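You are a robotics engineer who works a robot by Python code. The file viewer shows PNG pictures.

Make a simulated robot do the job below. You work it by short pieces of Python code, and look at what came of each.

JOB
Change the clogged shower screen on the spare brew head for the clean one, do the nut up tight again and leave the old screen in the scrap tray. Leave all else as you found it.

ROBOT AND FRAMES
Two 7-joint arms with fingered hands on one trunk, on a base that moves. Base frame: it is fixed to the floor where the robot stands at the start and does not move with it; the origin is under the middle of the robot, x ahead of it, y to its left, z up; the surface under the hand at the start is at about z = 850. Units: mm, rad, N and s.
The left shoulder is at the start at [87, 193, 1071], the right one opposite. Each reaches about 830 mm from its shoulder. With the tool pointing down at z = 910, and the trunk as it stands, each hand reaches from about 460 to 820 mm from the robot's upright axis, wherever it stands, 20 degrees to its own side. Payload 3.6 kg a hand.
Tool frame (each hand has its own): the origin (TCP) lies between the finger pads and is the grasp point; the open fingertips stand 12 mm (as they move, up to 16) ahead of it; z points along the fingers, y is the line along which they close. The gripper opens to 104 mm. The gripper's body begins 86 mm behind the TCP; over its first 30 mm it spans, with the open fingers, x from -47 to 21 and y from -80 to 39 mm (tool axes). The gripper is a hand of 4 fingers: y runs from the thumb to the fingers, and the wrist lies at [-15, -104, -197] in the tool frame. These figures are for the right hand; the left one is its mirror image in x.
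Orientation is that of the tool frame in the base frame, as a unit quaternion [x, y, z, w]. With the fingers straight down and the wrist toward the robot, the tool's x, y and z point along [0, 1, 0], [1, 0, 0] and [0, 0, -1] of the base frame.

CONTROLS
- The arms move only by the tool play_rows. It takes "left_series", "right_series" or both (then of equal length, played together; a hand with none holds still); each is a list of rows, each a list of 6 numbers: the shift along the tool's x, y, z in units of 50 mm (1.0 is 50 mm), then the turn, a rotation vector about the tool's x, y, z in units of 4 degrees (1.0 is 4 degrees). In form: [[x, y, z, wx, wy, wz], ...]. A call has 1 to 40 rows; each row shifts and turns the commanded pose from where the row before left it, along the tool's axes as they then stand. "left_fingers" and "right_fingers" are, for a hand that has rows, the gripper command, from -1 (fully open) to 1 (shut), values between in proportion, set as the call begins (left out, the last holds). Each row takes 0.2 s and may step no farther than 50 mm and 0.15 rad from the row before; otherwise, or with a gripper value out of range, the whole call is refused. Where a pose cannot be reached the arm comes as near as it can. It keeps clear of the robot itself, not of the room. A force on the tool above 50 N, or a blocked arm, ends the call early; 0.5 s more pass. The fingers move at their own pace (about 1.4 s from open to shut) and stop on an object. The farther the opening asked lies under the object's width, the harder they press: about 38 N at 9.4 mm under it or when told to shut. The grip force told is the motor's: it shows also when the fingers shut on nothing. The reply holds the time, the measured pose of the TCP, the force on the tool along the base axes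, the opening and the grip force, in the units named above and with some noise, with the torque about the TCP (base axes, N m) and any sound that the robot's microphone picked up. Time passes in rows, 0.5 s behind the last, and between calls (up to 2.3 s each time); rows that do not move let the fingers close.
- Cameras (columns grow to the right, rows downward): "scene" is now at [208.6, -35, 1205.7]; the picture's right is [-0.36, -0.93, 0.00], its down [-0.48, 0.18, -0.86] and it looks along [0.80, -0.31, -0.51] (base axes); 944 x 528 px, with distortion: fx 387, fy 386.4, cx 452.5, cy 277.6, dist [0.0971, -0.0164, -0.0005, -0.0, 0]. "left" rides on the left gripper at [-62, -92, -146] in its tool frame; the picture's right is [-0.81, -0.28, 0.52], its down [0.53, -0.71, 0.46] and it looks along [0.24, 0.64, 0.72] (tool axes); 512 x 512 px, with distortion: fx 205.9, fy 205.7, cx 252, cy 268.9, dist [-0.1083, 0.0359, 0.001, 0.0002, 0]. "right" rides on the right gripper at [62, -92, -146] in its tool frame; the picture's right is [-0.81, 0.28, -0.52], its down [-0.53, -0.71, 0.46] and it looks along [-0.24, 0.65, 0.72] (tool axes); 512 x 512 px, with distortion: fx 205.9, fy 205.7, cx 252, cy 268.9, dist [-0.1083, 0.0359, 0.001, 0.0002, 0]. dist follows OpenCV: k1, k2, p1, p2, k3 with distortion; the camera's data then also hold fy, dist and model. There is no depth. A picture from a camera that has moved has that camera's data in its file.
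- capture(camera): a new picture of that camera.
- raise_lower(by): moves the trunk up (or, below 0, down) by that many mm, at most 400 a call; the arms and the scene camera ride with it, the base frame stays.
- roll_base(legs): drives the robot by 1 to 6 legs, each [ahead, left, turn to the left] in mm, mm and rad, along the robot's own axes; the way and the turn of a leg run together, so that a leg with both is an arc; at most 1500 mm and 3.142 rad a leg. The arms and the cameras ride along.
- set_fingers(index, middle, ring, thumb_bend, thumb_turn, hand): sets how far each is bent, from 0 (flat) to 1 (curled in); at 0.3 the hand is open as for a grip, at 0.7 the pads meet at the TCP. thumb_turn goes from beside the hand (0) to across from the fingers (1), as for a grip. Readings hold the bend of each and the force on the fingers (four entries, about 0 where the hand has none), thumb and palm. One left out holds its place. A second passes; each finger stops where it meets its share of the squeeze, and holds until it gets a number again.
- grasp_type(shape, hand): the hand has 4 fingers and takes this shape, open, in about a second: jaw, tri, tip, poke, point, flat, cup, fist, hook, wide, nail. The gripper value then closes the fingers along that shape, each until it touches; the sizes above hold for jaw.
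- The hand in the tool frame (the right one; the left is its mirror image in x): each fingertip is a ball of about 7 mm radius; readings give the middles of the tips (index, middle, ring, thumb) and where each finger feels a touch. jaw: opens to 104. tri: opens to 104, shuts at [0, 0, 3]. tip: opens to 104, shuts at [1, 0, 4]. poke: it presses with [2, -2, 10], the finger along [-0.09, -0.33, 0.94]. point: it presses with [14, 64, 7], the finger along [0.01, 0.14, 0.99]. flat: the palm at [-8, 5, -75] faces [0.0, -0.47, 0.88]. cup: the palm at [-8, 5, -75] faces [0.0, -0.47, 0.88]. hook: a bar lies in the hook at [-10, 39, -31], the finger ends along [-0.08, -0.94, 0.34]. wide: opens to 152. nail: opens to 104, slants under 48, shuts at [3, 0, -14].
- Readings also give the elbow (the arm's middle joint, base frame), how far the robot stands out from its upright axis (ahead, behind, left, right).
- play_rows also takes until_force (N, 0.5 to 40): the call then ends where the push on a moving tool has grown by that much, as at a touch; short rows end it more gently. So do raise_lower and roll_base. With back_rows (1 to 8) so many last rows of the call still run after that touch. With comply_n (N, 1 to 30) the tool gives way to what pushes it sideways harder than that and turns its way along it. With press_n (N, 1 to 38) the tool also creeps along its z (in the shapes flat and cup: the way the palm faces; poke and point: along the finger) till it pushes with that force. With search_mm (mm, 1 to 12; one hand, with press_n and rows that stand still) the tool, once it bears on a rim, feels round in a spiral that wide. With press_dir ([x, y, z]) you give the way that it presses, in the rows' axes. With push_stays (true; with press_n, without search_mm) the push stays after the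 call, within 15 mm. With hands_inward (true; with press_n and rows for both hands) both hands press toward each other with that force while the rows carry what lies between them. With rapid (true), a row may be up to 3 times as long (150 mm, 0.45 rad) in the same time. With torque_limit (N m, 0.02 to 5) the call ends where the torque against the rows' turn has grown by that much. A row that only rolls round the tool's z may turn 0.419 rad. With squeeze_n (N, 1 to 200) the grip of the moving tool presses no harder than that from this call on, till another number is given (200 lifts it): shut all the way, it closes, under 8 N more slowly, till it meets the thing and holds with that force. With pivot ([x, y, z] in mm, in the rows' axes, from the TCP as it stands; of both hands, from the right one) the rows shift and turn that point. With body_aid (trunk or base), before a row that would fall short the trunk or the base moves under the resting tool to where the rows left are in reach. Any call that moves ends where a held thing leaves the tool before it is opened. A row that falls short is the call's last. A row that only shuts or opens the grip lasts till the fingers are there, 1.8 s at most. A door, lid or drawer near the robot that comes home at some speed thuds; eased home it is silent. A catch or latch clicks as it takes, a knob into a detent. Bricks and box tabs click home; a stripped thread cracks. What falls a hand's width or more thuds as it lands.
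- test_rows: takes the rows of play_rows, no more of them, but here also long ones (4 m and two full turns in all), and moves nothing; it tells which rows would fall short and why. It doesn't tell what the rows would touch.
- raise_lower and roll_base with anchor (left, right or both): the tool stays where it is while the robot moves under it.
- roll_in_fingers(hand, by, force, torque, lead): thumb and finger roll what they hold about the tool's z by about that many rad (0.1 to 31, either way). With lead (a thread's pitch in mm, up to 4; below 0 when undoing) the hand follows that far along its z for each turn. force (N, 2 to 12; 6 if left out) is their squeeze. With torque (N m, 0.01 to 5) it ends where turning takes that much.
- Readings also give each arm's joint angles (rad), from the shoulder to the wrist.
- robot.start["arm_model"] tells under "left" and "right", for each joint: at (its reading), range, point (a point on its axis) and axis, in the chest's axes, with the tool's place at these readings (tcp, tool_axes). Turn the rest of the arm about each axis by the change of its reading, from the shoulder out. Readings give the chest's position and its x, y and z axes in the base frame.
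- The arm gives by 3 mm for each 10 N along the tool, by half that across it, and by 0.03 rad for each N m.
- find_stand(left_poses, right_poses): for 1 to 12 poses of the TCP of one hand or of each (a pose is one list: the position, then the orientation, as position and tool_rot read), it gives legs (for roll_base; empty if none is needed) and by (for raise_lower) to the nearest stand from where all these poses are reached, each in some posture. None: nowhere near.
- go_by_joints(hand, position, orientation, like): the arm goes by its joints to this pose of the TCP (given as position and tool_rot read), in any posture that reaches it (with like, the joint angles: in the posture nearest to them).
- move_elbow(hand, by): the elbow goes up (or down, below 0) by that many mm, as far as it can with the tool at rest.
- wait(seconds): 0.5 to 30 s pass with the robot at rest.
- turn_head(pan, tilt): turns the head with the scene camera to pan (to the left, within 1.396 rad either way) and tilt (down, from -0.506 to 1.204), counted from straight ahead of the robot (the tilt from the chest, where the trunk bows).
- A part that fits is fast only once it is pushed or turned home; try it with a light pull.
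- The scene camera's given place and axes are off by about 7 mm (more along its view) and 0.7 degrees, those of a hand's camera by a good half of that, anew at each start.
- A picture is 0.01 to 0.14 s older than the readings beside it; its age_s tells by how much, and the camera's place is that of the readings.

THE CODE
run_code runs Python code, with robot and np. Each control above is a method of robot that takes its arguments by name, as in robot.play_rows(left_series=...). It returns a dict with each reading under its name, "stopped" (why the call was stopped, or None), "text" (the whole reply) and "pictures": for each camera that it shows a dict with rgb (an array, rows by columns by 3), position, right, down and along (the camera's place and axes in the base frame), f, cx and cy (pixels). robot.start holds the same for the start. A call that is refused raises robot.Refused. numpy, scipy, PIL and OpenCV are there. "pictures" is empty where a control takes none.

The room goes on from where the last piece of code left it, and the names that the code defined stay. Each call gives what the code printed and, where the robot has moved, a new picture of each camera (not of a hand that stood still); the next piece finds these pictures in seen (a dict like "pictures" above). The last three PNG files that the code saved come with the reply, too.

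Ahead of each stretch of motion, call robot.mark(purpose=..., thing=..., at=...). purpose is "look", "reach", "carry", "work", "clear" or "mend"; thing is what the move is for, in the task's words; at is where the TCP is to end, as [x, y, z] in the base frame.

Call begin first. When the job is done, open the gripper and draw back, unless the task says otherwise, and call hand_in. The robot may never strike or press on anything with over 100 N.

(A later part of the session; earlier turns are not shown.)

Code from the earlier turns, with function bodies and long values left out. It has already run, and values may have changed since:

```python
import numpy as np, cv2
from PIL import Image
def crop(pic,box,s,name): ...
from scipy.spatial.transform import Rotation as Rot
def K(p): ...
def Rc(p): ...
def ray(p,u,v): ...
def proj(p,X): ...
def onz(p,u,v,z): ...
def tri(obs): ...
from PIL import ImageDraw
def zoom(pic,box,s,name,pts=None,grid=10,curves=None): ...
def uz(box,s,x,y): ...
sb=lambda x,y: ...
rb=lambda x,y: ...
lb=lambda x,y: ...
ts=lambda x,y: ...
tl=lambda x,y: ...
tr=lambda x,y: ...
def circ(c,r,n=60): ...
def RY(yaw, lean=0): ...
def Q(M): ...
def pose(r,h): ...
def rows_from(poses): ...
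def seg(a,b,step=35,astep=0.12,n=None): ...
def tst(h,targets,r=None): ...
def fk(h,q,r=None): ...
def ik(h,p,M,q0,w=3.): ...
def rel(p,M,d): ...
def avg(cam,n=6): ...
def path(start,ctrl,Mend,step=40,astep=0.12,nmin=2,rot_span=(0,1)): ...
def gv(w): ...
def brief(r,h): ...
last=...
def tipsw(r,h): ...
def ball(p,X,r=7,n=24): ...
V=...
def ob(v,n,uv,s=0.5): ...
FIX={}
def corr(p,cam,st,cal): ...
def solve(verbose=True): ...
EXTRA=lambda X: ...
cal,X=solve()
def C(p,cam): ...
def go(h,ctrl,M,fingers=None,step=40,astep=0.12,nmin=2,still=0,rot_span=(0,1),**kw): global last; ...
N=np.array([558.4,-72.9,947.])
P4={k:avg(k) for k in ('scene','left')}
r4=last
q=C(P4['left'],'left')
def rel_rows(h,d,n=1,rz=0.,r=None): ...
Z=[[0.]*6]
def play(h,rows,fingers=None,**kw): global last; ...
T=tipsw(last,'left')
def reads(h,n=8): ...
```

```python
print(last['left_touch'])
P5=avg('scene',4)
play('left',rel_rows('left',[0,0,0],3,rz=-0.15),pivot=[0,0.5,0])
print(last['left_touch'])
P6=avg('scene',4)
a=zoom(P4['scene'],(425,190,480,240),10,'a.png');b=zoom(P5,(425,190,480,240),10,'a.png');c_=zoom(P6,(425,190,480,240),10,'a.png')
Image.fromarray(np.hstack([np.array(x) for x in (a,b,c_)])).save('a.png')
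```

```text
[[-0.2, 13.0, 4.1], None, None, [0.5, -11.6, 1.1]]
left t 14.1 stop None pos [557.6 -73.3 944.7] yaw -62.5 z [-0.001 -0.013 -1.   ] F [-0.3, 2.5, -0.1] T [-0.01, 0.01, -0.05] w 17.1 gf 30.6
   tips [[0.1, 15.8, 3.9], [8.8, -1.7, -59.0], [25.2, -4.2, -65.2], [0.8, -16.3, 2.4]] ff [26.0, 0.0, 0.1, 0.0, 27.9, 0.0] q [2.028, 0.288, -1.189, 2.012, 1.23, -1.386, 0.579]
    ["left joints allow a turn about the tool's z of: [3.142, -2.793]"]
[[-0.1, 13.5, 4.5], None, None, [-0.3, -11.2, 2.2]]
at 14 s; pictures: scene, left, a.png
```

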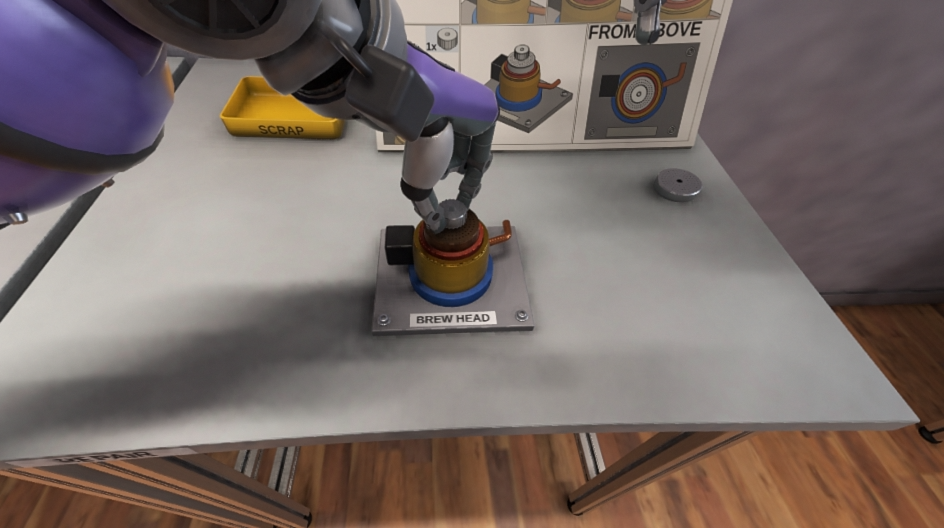

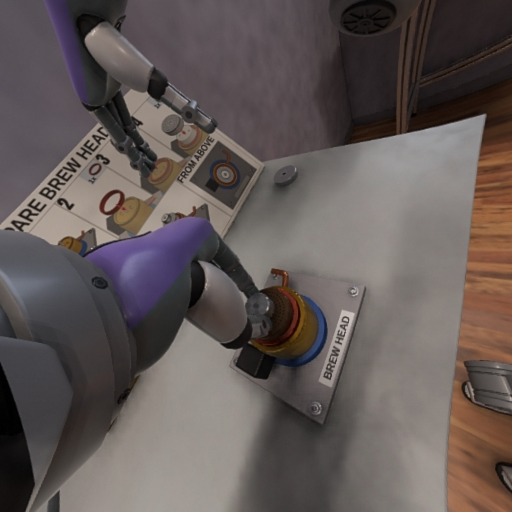

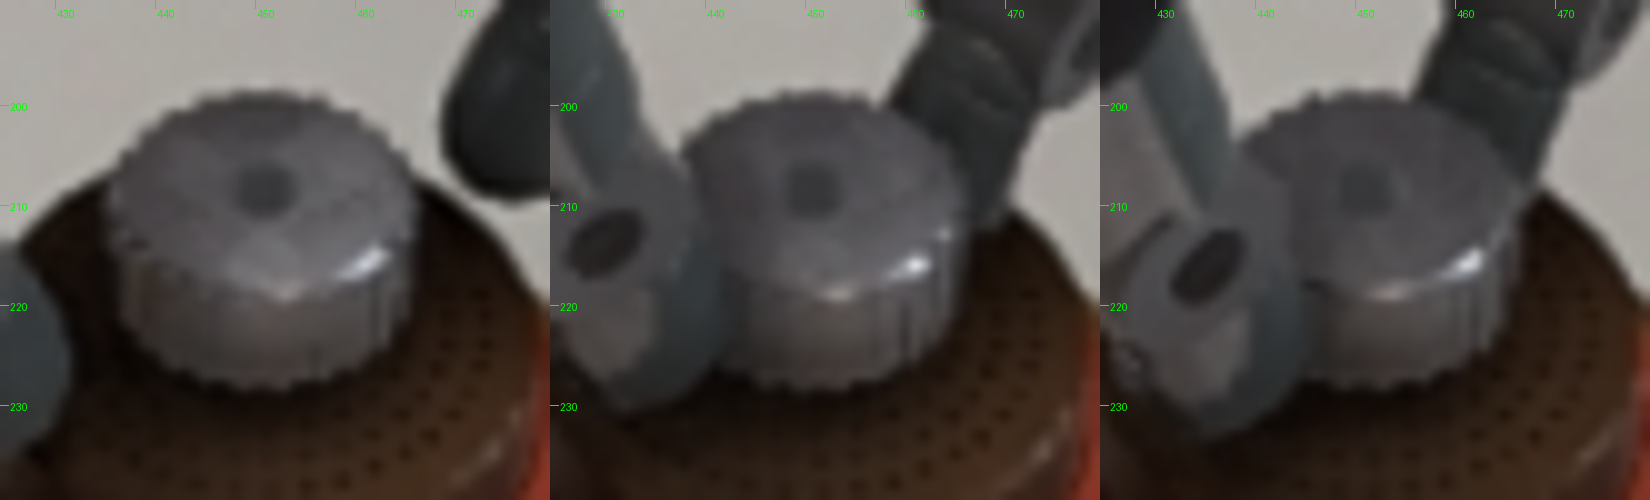

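```python
last=robot.roll_in_fingers(hand='left',by=-12.6,force=8,lead=-1.5)
brief(last,'left'); print(last.get('left_touch'))
P7=avg('scene',5)
q=C(P7,'scene'); q6=C(P6,'scene')
a=zoom(q6,(420,180,485,245),11,'a.png',curves=[proj(q6,circ(N,12.5))]);b=zoom(q,(420,180,485,245),11,'a.png',curves=[proj(q,circ(N,12.5))])
Image.fromarray(np.hstack([np.array(x) for x in (a,b)])).save('a.png')
```

```text
left t 79.0 stop None pos [557.8 -73.6 948.2] yaw -60.2 z [-0.013 -0.012 -1.   ] F [0.0, 0.0, -0.1] T [-0.02, 0.02, 0.02] w 28.3 gf 0.0
   tips [[-1.1, 22.0, 4.1], [8.1, -4.7, -48.4], [25.2, -7.1, -55.8], [-0.1, -22.3, 1.7]] ff [0.0, 0.0, 0.1, 0.0, 0.0, 0.1] q [2.388, 0.349, -1.534, 2.007, 1.403, -1.056, 0.724]
    ['fingers rolled: -12.601', 'strokes: 6']
None
at 79 s; pictures: scene, left, a.png
```

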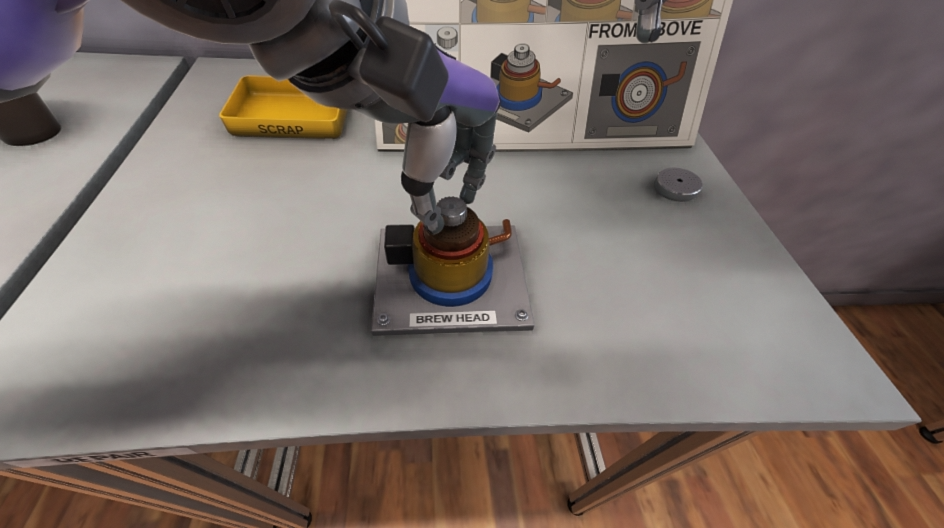

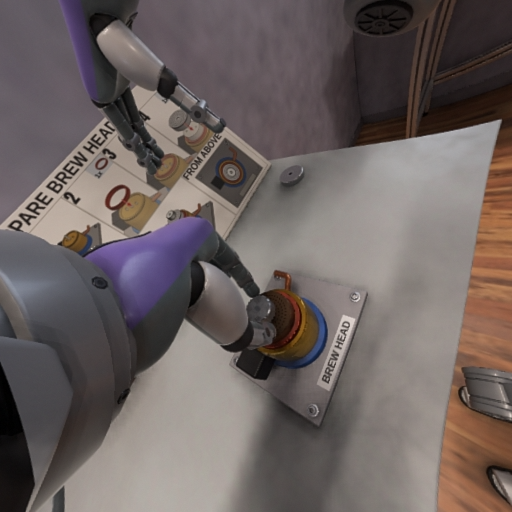

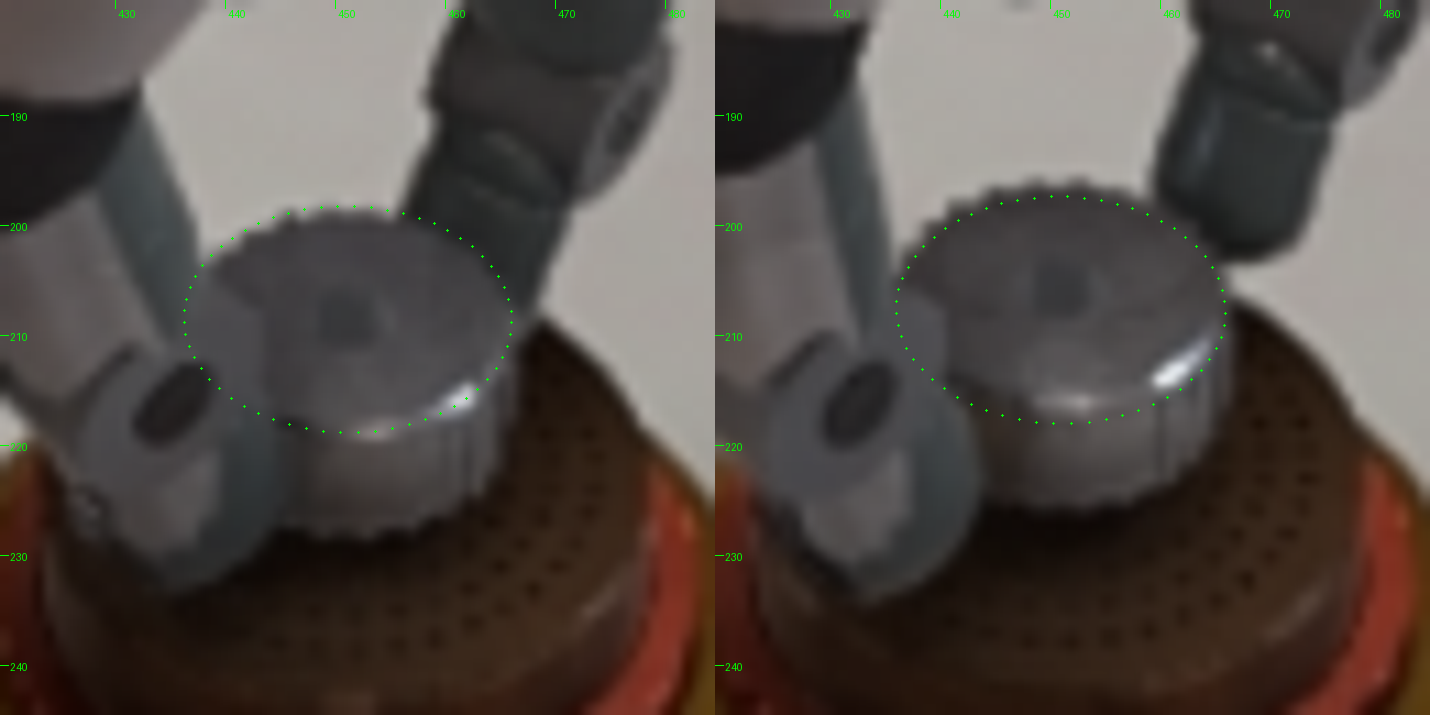

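```python
last=robot.roll_in_fingers(hand='left',by=-25,force=8,lead=-1.0)
brief(last,'left'); print(last.get('left_touch'))
P8={k:avg(k,5) for k in ('scene','left')}; r8=last
q=C(P8['scene'],'scene'); zoom(q,(410,170,495,255),11,'a.png',curves=[proj(q,circ(N,12.5))])
q=C(P8['left'],'left'); zoom(q,(210,260,320,370),9,'b.png',curves=[proj(q,circ(N,12.5))])
```

```text
left t 145.1 stop None pos [556.9 -72.6 951.7] yaw 80.2 z [-0.005 -0.016 -1.   ] F [-0.4, 0.5, 0.4] T [-0.02, 0.0, 0.02] w 31.5 gf 0.1
   tips [[0.3, 22.4, 4.6], [9.0, -4.1, -47.7], [25.2, -7.1, -55.8], [0.6, -24.0, 3.0]] ff [0.0, 0.1, 0.0, 0.0, 0.0, 0.0] q [2.608, -0.309, -1.754, 1.302, 1.929, -2.011, 2.911]
    ['fingers rolled: -15.01', 'strokes: 6']
None
at 145 s; pictures: scene, left, a.png, b.png
```

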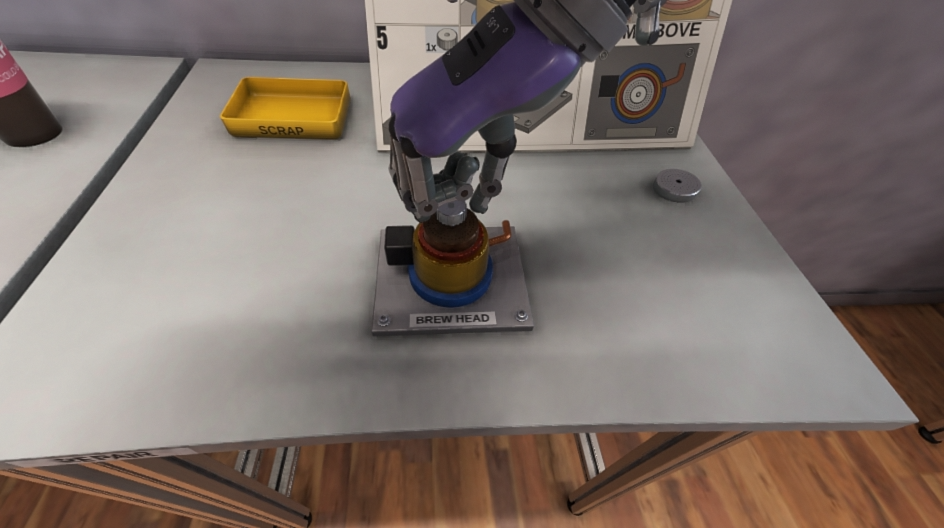

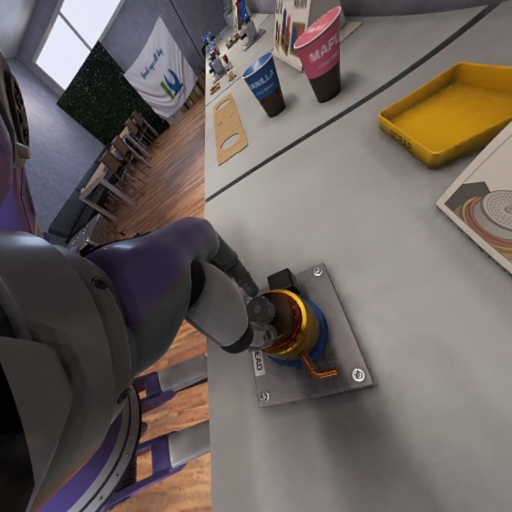

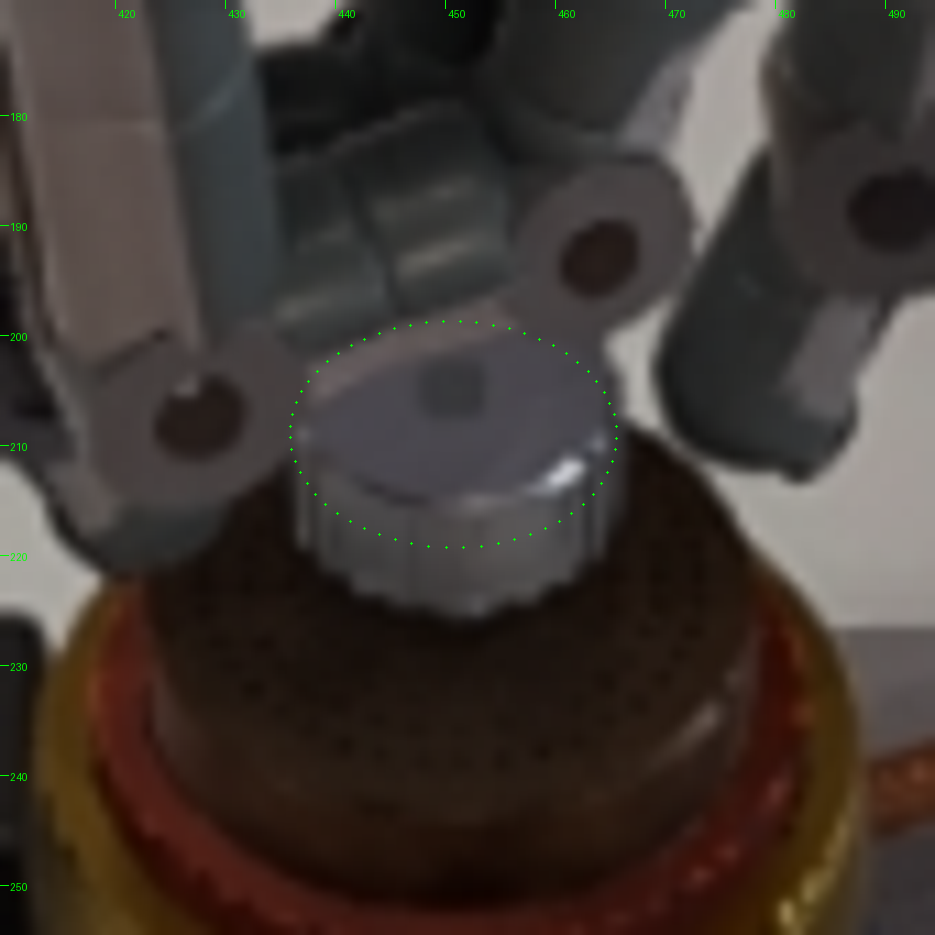

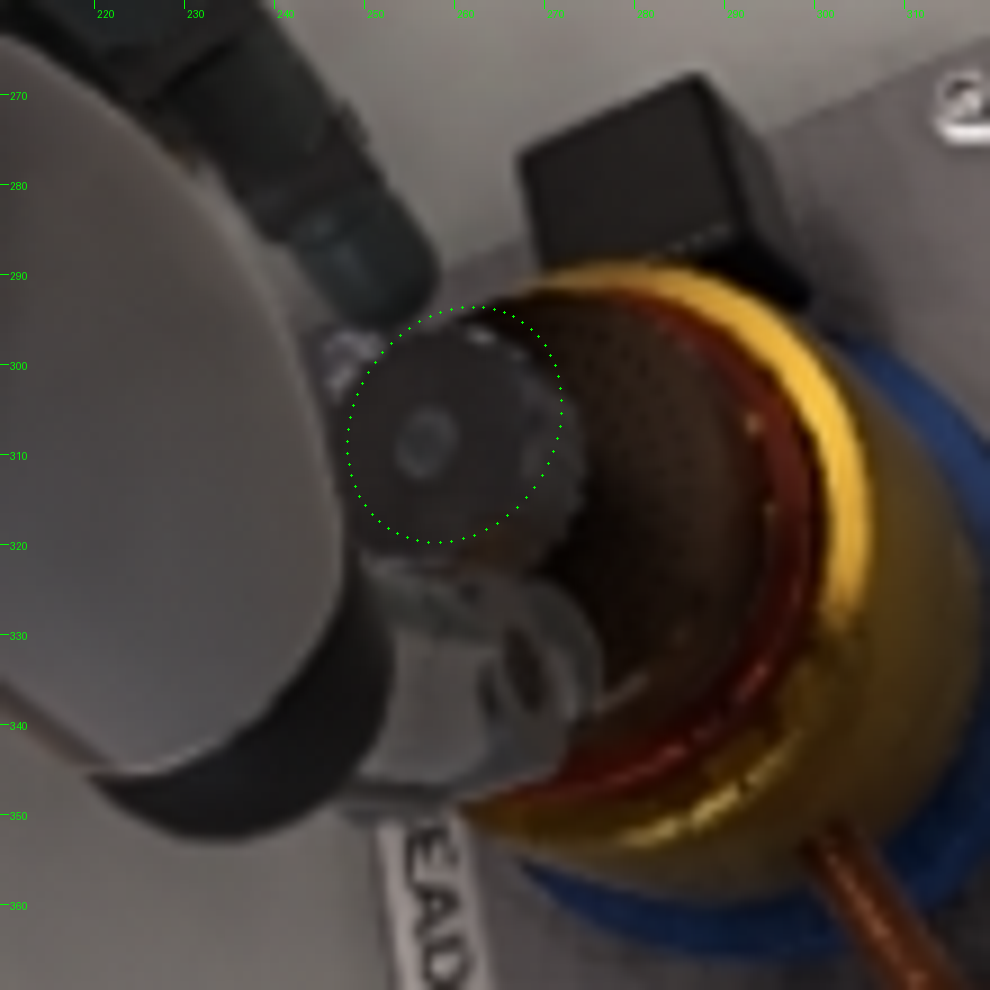

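```python
print(last['text'])
pr=robot.capture(camera='right')['pictures']['right']
Image.fromarray(pr['rgb']).resize((900,900)).save('a.png')
for h in ('left','right'): print(fk(h,last[h+'_joint angles'])[2].round(0))
```

```text
clock: 145.1
left_position: [556.9, -72.6, 951.7]
left_tool_rot: [0.085, 0.996, -0.008, -0.002]
left_contact_force: [-0.4, 0.5, 0.4]
left_mean force: [-0.03, 0.06, -0.22]
left_wrist_torque: [-0.02, 0.0, 0.02]
left_width: 31.5
left_grasp_force: 0.1
left_shape: tip
left_bend: [0.57, 0.93, 0.95, 0.58, 1.0]
left_finger forces: [0.0, 0.1, 0.0, 0.0, 0.0, 0.0]
left_fingertips: [[0.3, 22.4, 4.6], [9.0, -4.1, -47.7], [25.2, -7.1, -55.8], [0.6, -24.0, 3.0]]
left_joint angles: [2.608, -0.309, -1.754, 1.302, 1.929, -2.011, 2.911]
left_elbow: [488.0, 111.9, 1185.6]
right_position: [646.1, -245.3, 1043.1]
right_tool_rot: [0.708, 0.706, 0.0, 0.0]
right_contact_force: [0.1, 0.6, -0.1]
right_mean force: [0.06, 0.19, 0.2]
right_wrist_torque: [0.02, 0.01, 0.01]
right_width: 103.8
right_grasp_force: 0.0
right_shape: jaw
right_bend: [0.3, 0.3, 0.3, 0.3, 0.97]
right_finger forces: [0.0, 0.0, 0.0, 0.0, 0.0, 0.0]
right_fingertips: [[6.5, 58.3, 2.7], [-10.9, 59.1, 4.3], [-28.4, 59.6, 0.4], [-0.5, -58.8, 1.1]]
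right_joint angles: [1.84, 1.023, -0.525, 1.986, -1.937, 1.869, -2.485]
right_elbow: [398.6, -406.8, 1037.1]
trunk travel left (down, up): [-299.0, 237.0]
robot x, y, heading: [137.9, 42.4, -0.001]
stands out: [586.0, 284.0, 260.0, 530.0]
chest position: [207.5, 44.5, 1080.9]
chest axes: [[0.8262, -0.0014, -0.5634], [0.0017, 1.0, 0.0], [0.5634, -0.001, 0.8262]]
head pan, tilt: [-0.37, 0.92]
fingers rolled: -15.01
strokes: 6
[[ 224.  169. 1070.]
 [ 224.  237. 1070.]
 [ 305.  208. 1108.]
 [ 488.  114. 1187.]
 [ 517.   22. 1185.]
 [ 525. -170. 1151.]
 [ 531. -138. 1106.]]
[[ 224.  -80. 1070.]
 [ 224. -148. 1070.]
 [ 270. -228. 1054.]
 [ 397. -407. 1037.]
 [ 458. -373. 1104.]
 [ 542. -259. 1239.]
 [ 575. -259. 1195.]]
at 145 s; pictures: a.png
```

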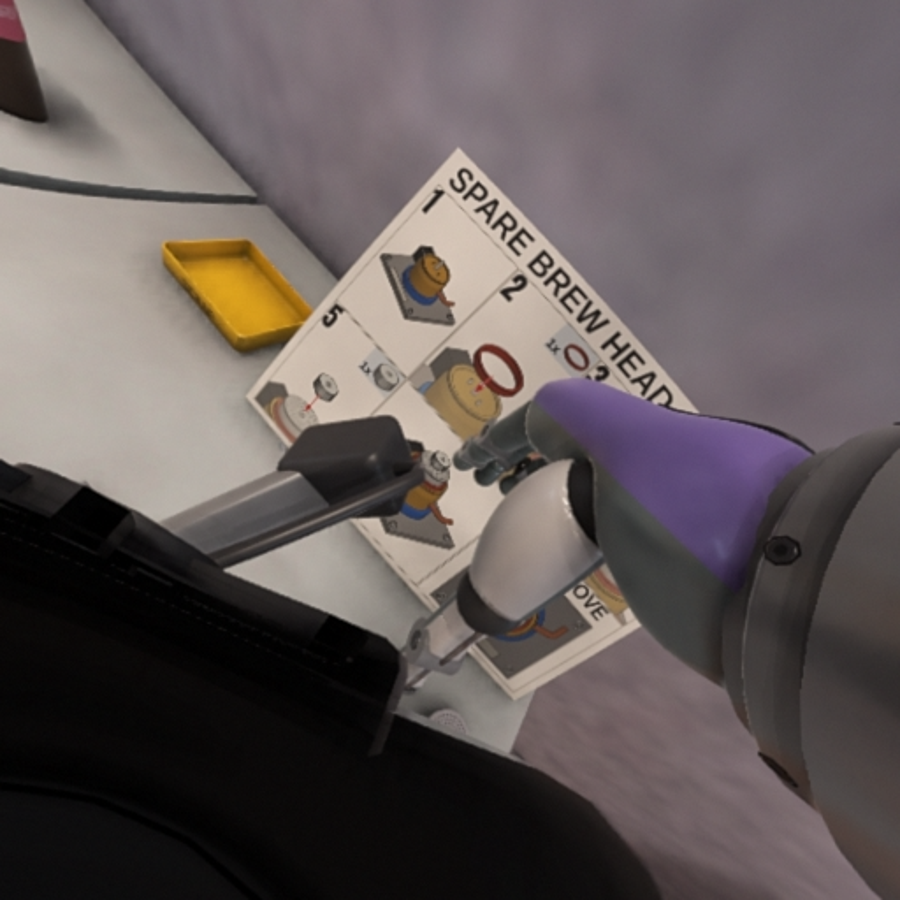

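```python
robot.mark(purpose='clear',thing='room for the hand that turns the nut',at=[600,-385,1030])
go('right',[[600,-385,1030]],RY(0),step=40)
P9={k:avg(k,5) for k in ('scene','right')}; r9=last
robot.mark(purpose='work',thing='nut',at=[557.5,-73.3,954])
last=robot.roll_in_fingers(hand='left',by=-25,force=8,lead=-1.0)
brief(last,'left'); print(last.get('left_touch'))
P10={k:avg(k,5) for k in ('scene','left')}; r10=last
q=C(P10['scene'],'scene'); zoom(q,(410,170,495,255),11,'a.png',curves=[proj(q,circ(N,12.5))])
q=C(P10['left'],'left'); zoom(q,(210,260,320,370),9,'b.png',curves=[proj(q,circ(N,12.5))])
```

```text
5 rows
right t 146.4 stop None pos [ 600.  -384.3 1026.8] yaw -0.2 z [ 0.  0. -1.] F [-0.2, 0.1, 0.4] T [-0.01, 0.02, 0.0] w 103.8 gf 0.0
   tips [[6.5, 58.3, 2.7], [-10.9, 59.1, 4.3], [-28.4, 59.6, 0.4], [-0.5, -58.8, 1.1]] ff [0.0, 0.1, 0.1, 0.0, 0.1, 0.1] q [1.559, 1.567, -0.436, 1.883, -1.611, 1.456, -2.826]
    ["right joints allow a turn about the tool's z of: [0.873, 0.0]"]
left t 220.3 stop None pos [567.3 -84.2 954. ] yaw 31.4 z [ 0.016 -0.037 -0.999] F [0.0, 0.1, 0.3] T [-0.02, -0.06, -0.01] w 28.3 gf 0.2
   tips [[0.5, 22.6, 3.2], [8.7, -3.5, -46.5], [25.2, -7.1, -55.8], [0.3, -22.0, 3.2]] ff [0.1, 0.0, 0.1, 0.1, 0.0, 0.0] q [2.417, -0.133, -1.513, 1.714, 1.332, -1.993, 2.313]
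    ['fingers rolled: -10.297', 'strokes: 8']
None
at 220 s; pictures: scene, right, left, a.png, b.png
```

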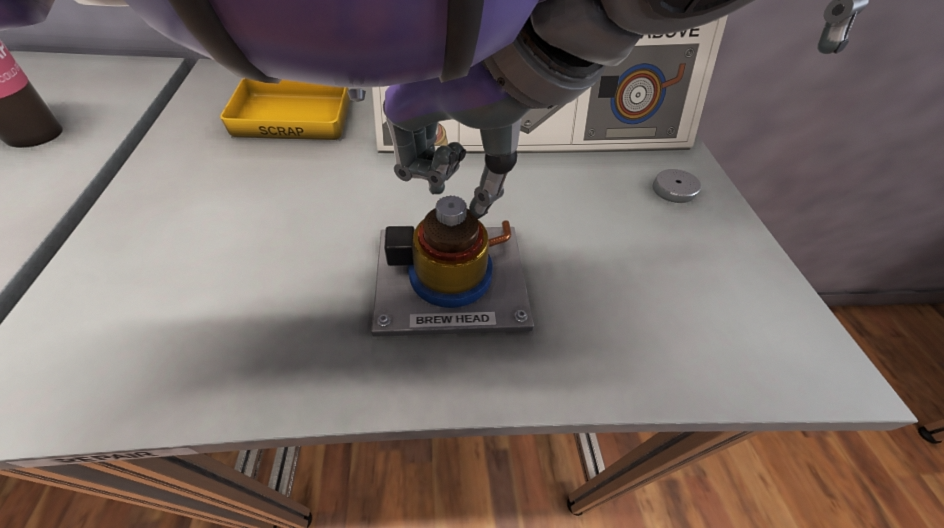

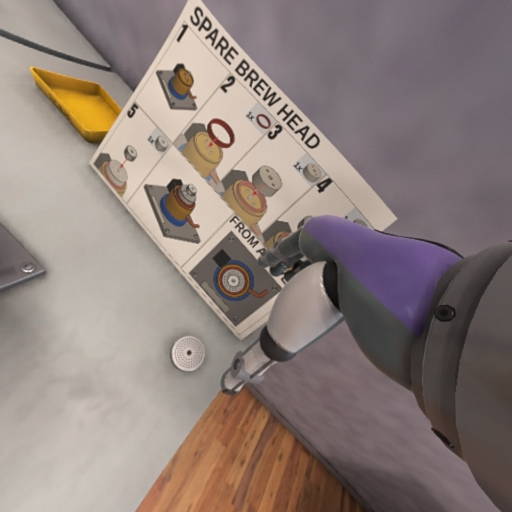

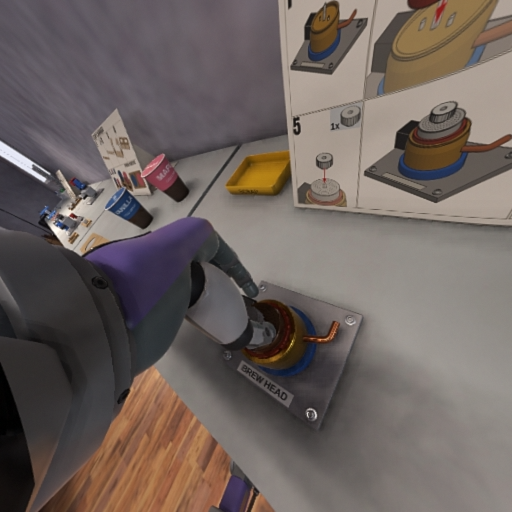

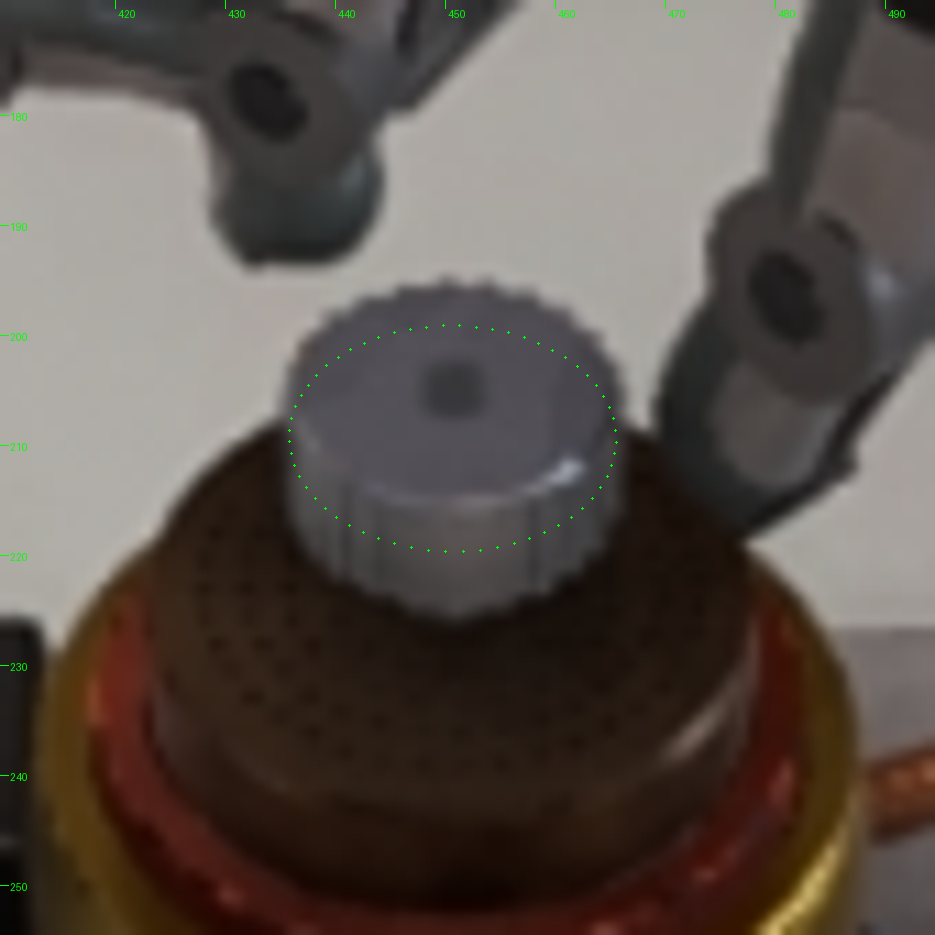

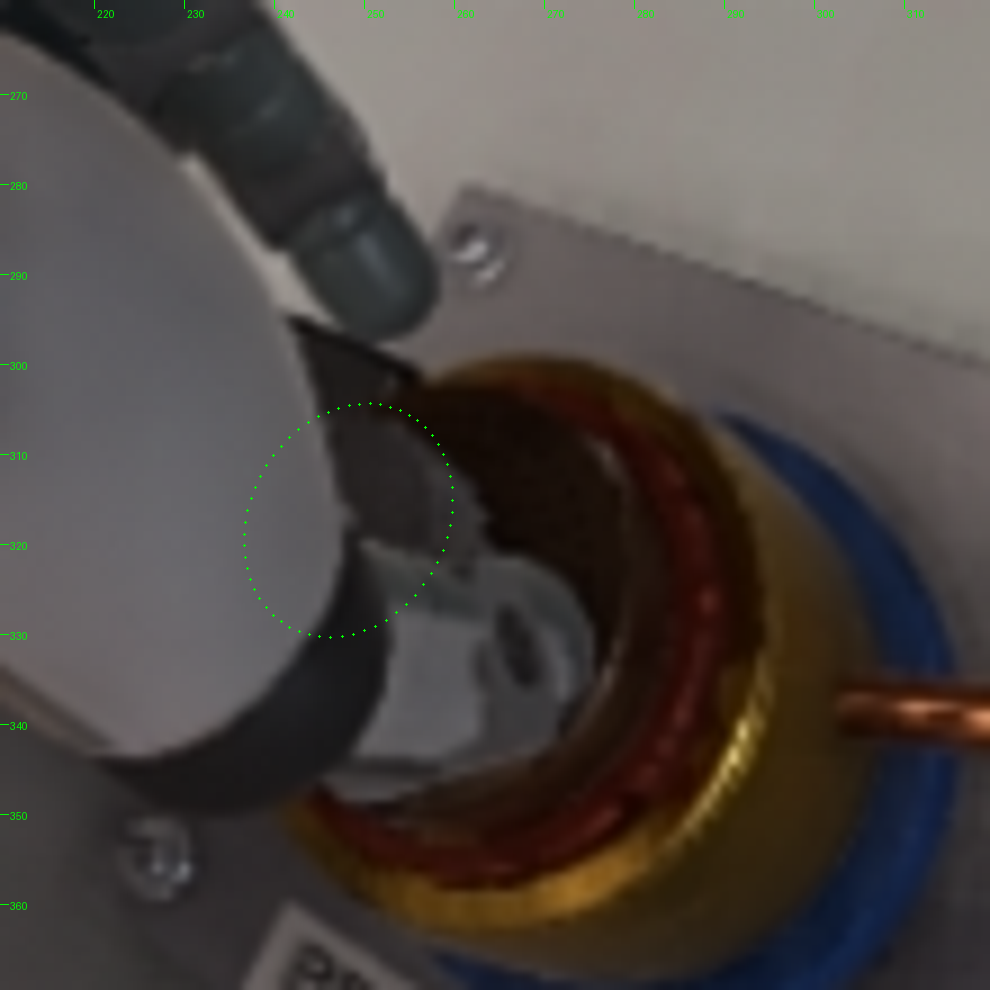

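```python
V.update({'S4':('scene',1,P4['scene']),'L4':('left',1,P4['left']),'L8':('left',1,P8['left']),'L10':('left',1,P10['left']),'R9':('right',1,P9['right']),'S10':('scene',1,P10['scene'])})
def sheet(items,name,w=12,s=8,cols=8):
    ims=[]
    for v,n,uv in items:
        u0,v0=int(round(uv[0])),int(round(uv[1])); box=(u0-w,v0-w,u0+w,v0+w)
        im=zoom(V[v][2],box,s,'/tmp/t.png',pts=[uv],grid=0); ImageDraw.Draw(im).text((2,2),f'{len(ims)} {v} {n}',fill=(255,255,0)); ims.append(np.array(im))
    while len(ims)%cols: ims.append(np.zeros_like(ims[0]))
    Image.fromarray(np.vstack([np.hstack(ims[i:i+cols]) for i in range(0,len(ims),cols)])).save(name)
def auto(v,names,win=3):
    q=corr(V[v][2],V[v][0],V[v][1],cal); g=cv2.cvtColor(q['rgb'],cv2.COLOR_RGB2GRAY); out=[]
    for n in names:
        if (X[n]-q['position'])@q['along']<50: continue
        uv=proj(q,X[n])[0]
        if not(12<uv[0]<g.shape[1]-12 and 12<uv[1]<g.shape[0]-12): continue
        c=cv2.cornerSubPix(g,np.array([[uv]],np.float32),(win,win),(-1,-1),(3,30,0.01))[0,0]
        out.append((v,n,c.astype(float)))
    return out
names=['l1','l2','l3','l4','FL corner','FR corner','BR corner','BL corner','q1','q2','q3','q4','cardBL','cardBR']
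items=sum([auto(v,names) for v in ('L4','L8','L10','R9')],[])
sheet(items,'a.png')
zoom(P9['right'],(160,325,220,385),14,'b.png')
```

```text
at 220 s; pictures: t.png, a.png, b.png
```

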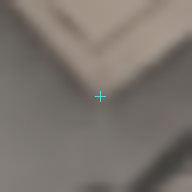

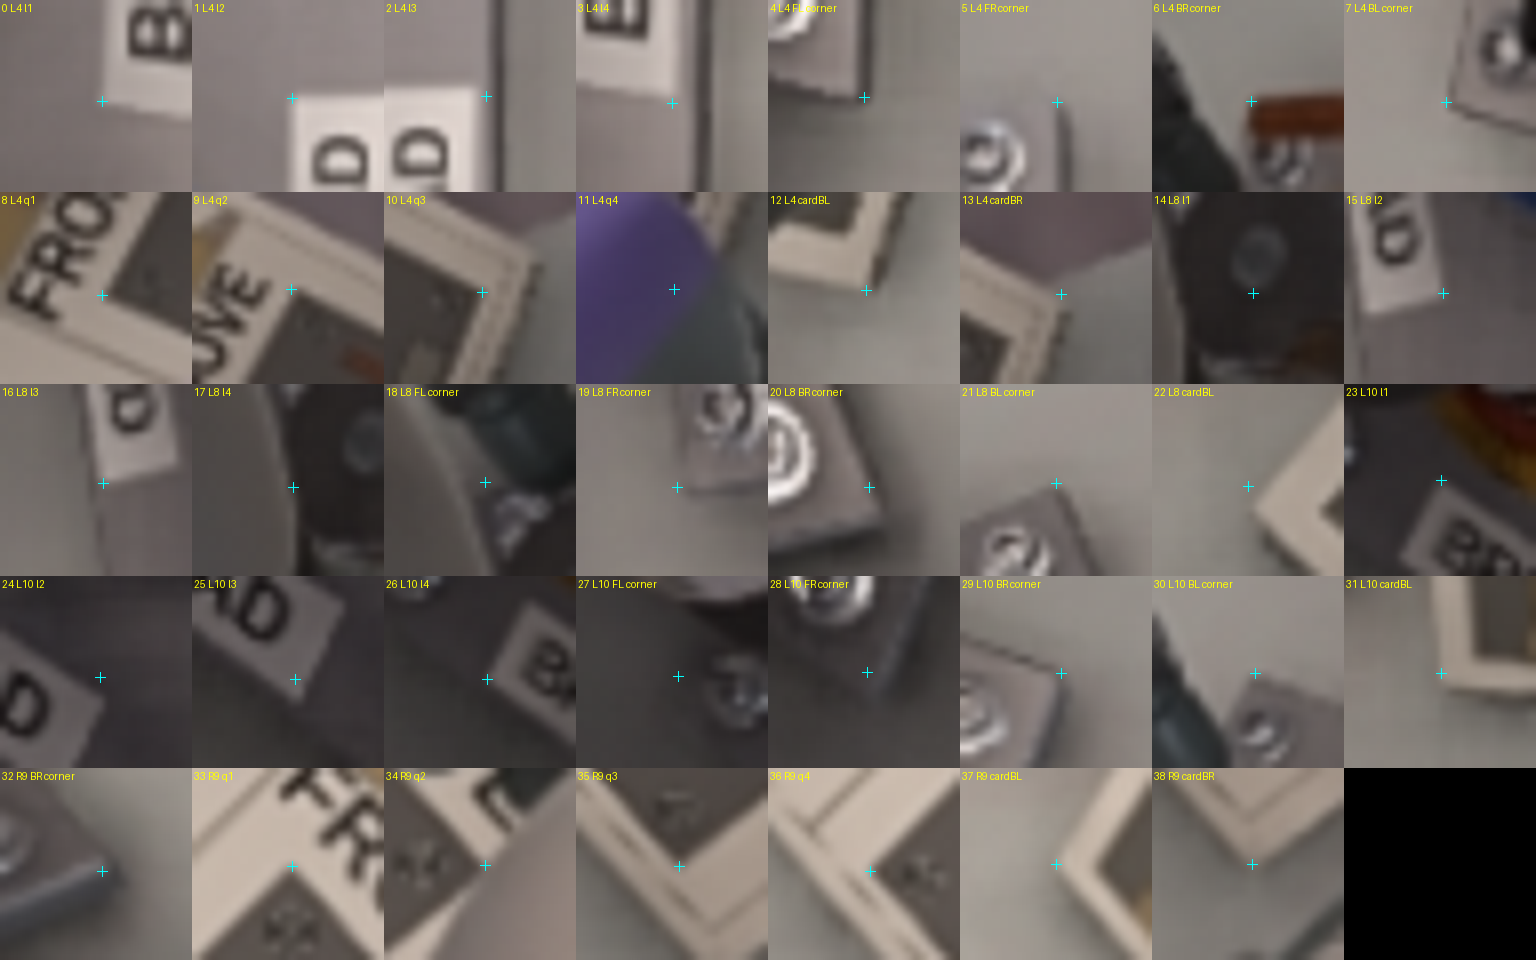

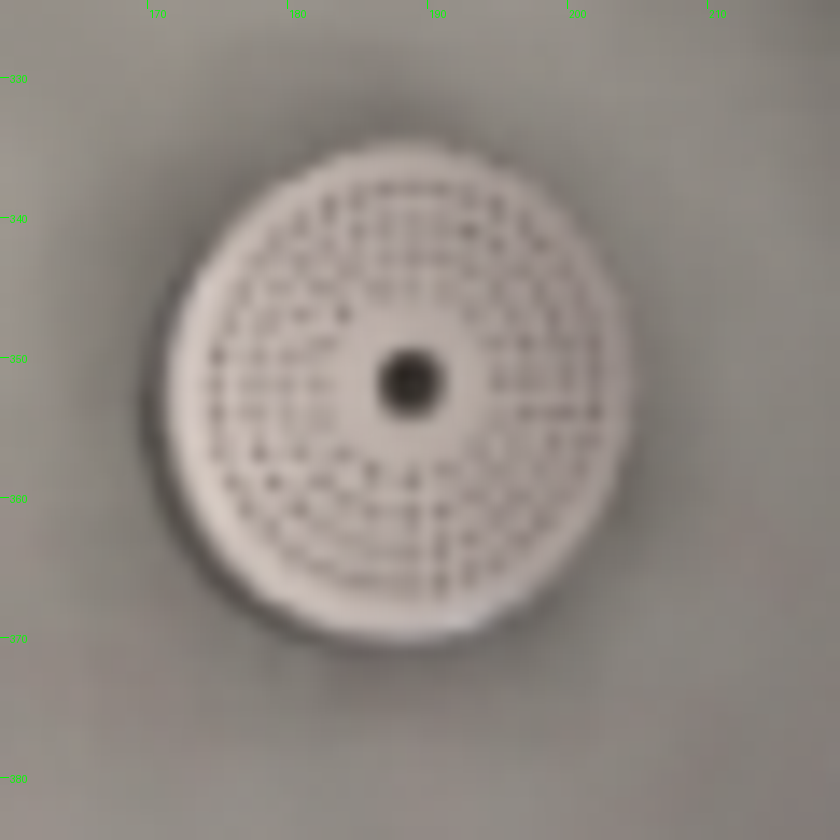

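```python
def addsheet(items,d,w=12,s=8,cols=8,sig=.45):
    for i,xy in d.items():
        v,n,uv=items[i]
        if xy is None: ob(v,n,uv,sig); continue
        u0,v0=int(round(uv[0])),int(round(uv[1]))
        x=xy[0]-(i%cols)*2*w*s; y=xy[1]-(i//cols)*2*w*s
        ob(v,n,uz((u0-w,v0-w),s,x,y),sig if 'corner' not in n else .7)
addsheet(items,{0:(104,103),1:(291,96),2:(476,86),3:(673,95),4:(858,91),5:(1056,101),7:(1452,107),8:(102,295),9:(291,287),10:(483,292),12:(871,290),
 15:(1443,298),16:(102,485),19:(685,493),20:(884,512),21:(1057,487),22:(1253,508),23:(1442,482),24:(106,703),25:(300,703),26:(487,681),29:(1063,677),30:(1253,678),31:(1443,689),
 32:(108,863),33:(292,866),35:(679,868),36:(868,871),37:(1056,864),38:(1252,866)})
ob('R9','clean',uz((160,325),14,410,383),.25)
ob('S4','nut',uz((400,160),9,463,441),.25); ob('L4','nut',uz((210,260),9,408,421),.3)
ob('L8','nut8',uz((210,260),9,427,442),.5); ob('S10','nut8',uz((410,170),11,453,389),.25)
FIX['Li4']=tipsw(r4,'left')[0]; ob('S4','Li4',uz((400,160),9,688,385),.8); ob('L4','Li4',uz((210,260),9,362,245),.8)
EXTRA=lambda X:(X['nut8'][:2]-X['nut'][:2])/.2
cal,X=solve()
```

```text
scene [-3.4837 -1.1243  0.2249 -0.0003 -0.0173  0.0021]
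left [-4.299  -0.8382 -2.8559  0.0004 -0.0028  0.0016]
right [-2.852  -1.3585  3.0605 -0.0017 -0.0037  0.0014]
b [-0.0535  0.2149  0.0008]
BL corner [642.6 -25.  858.8] [0.7 0.6 1.3]
BR corner [ 593.4 -165.1  859.1] [0.6 0.5 1.3]
FL corner [521.4  16.7 858.1] [0.7 0.5 1.4]
FR corner [ 472.3 -123.4  858.7] [0.5 0.5 1.1]
cardBL [790.6 -61.3 855.4] [1.1 0.7 1.3]
cardBR [ 641.1 -452.3  857.8] [1.4 1.7 1.8]
cardTL [ 930.5 -113.7 1114.9] [4.1 1.2 1.5]
cardTR [ 773.4 -498.6 1117.4] [31.4 25.4  5.7]
clean [ 585.9 -380.5  863.6] [0.9 1.  1.2]
l1 [525.2 -20.6 860.1] [0.4 0.3 0.8]
l2 [498.9 -96.6 860.1] [0.4 0.4 0.8]
l3 [485.5 -91.9 860. ] [0.4 0.4 0.8]
l4 [511.9 -16.  860.1] [0.4 0.3 0.8]
nut [557.6 -74.1 946.7] [0.4 0.3 0.6]
nut8 [557.6 -74.2 951.1] [0.4 0.4 0.8]
q1 [ 746.2 -338.8  956.6] [1.3 1.1 1.2]
q2 [ 703.9 -450.5  957.1] [2.2 2.6 1.6]
q3 [ 654.8 -432.   867.8] [1.2 1.5 1.5]
q4 [ 697.2 -320.   867.5] [1.2 1.  1.3]
tBL [984.  77. 878.] [8.6 2.7 4.7]
tBR [933.3 -57.4 878.7] [11.8  2.9  6.7]
tFL [891.4 114.8 876.1] [6.3 2.6 4. ]
tFR [833.6 -20.6 879.4] [5.4 1.8 3.9]
[('L0', 'cardTL', array([-1.4, -1. ])), ('S3', 'Li3', array([-2.2, -0.7])), ('S3', 'Lt3', array([-1.5, -0.9])), ('L3', 'Li3', array([-1. ,  1.3])), ('L4', 'Li4', array([ 1. , -0.4]))]
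at 220 s; pictures: none, as the robot has not moved
```

```python
import re,ast
def tips_at(h,row):
    o=robot.test_rows(**{h+'_series':[row]}); 
    s=[l for l in o['text'].split('\n') if 'fingertips at the last pose' in l][0]
    return np.array(ast.literal_eval(s.split('frame): ')[1]))
def cmd(h):
    """commanded pose, from test_rows (moves nothing)"""
    ft=np.array(last[h+'_fingertips']); A=[];B=[]
    for d in ([0,0,0],[20,0,0],[-20,0,0],[0,20,0],[0,-20,0],[0,0,-20]):
        B.append(tips_at(h,[*map(float,d),0.,0.,0.])); A.append(ft+np.array(d)*50)
    A=np.vstack(A);B=np.vstack(B); M=Rot.align_vectors(B-B.mean(0),A-A.mean(0))[0].as_matrix()
    return B.mean(0)-M@A.mean(0),M
import time; t0=time.time()
pc,Mc=cmd('left'); print(time.time()-t0,pc.round(1),Mc.round(3)); print(*pose(last,'left'))
```

```text
5.506793737411499 [567.3 -85.  954.1] [[-0.524  0.852  0.02 ]
 [ 0.851  0.524 -0.037]
 [-0.042 -0.003 -0.999]]
[567.3 -84.2 954. ] [[-0.52120051  0.85328106  0.01616954]
 [ 0.85251299  0.52142454 -0.03657948]
 [-0.03964377 -0.0052805  -0.99919992]]
at 220 s; pictures: scene
```

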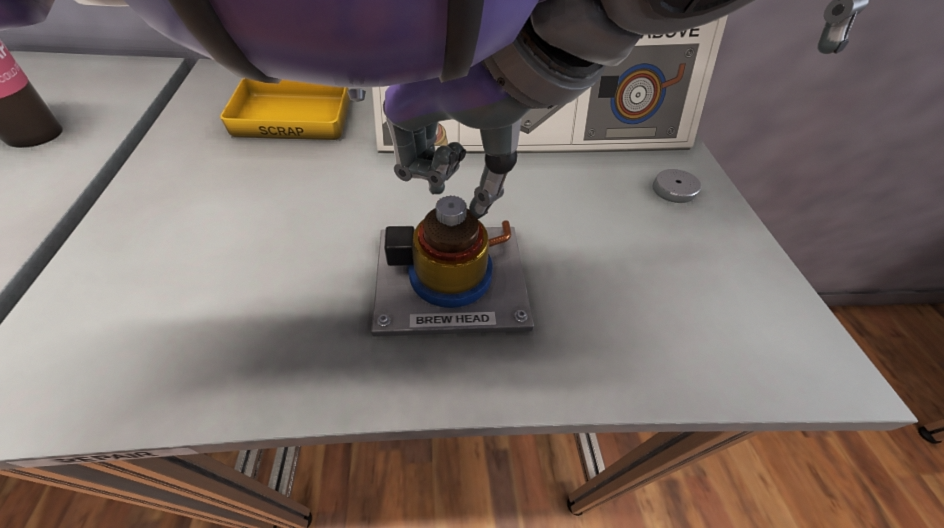

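```python
ST=np.array([557.7,-74.1])
def roll_rows(ang,maxs=0.3):
    for n in range(2,41):
        u=np.arange(n+1)/n; e=0.6*u+0.4*(3*u**2-2*u**3); d=np.diff(e)*ang
        if np.abs(d).max()<=maxs: break
    return [[0.,0.,0.,0.,0.,float(x/np.radians(4))] for x in d]
def check(h,rows):
    t=robot.test_rows(**{h+'_series':rows})['text']; ok=t.startswith('every')
    if not ok: print(t)
    return ok
ps=path((pc,Mc),[[*ST,949.0]],RY(20),step=6,astep=0.1,nmin=4)
rows=rows_from(ps)+roll_rows(np.radians(170))
print(len(rows),check('left',rows),check('left',rows+roll_rows(np.radians(-150))))
robot.mark(purpose='mend',thing='nut (centre the pinch on it again)',at=[*ST,949.0])
if check('left',rows):
    play('left',rows,fingers=gv(52))
    Pn={k:avg(k,4) for k in ('scene','left')}
    T=tipsw(last,'left'); N2=np.array([*ST,951.3])
    q=C(Pn['scene'],'scene'); zoom(q,(400,160,510,270),9,'a.png',curves=[ball(q,T[i]) for i in (0,3)]+[proj(q,circ(N2,12.5))])
    q=C(Pn['left'],'left'); zoom(q,(210,260,320,370),9,'b.png',curves=[ball(q,T[i]) for i in (0,3)]+[proj(q,circ(N2,12.5))])
```

```text
16 True True
left t 224.0 stop None pos [557.7 -73.1 948.5] yaw -150.1 z [-0.005 -0.004 -1.   ] F [0.2, 0.2, -0.3] T [0.0, 0.01, -0.02] w 49.0 gf 0.1
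   tips [[-0.2, 33.4, 4.7], [9.2, -4.0, -47.0], [23.9, -7.3, -54.8], [0.1, -33.3, 3.3]] ff [0.0, 0.0, 0.0, 0.1, 0.0, 0.1] q [2.173, 0.044, -1.321, 1.288, 2.143, -1.649, -1.278]
    ["left joints allow a turn about the tool's z of: [1.571, -4.189]"]
at 224 s; pictures: scene, left, a.png, b.png
```

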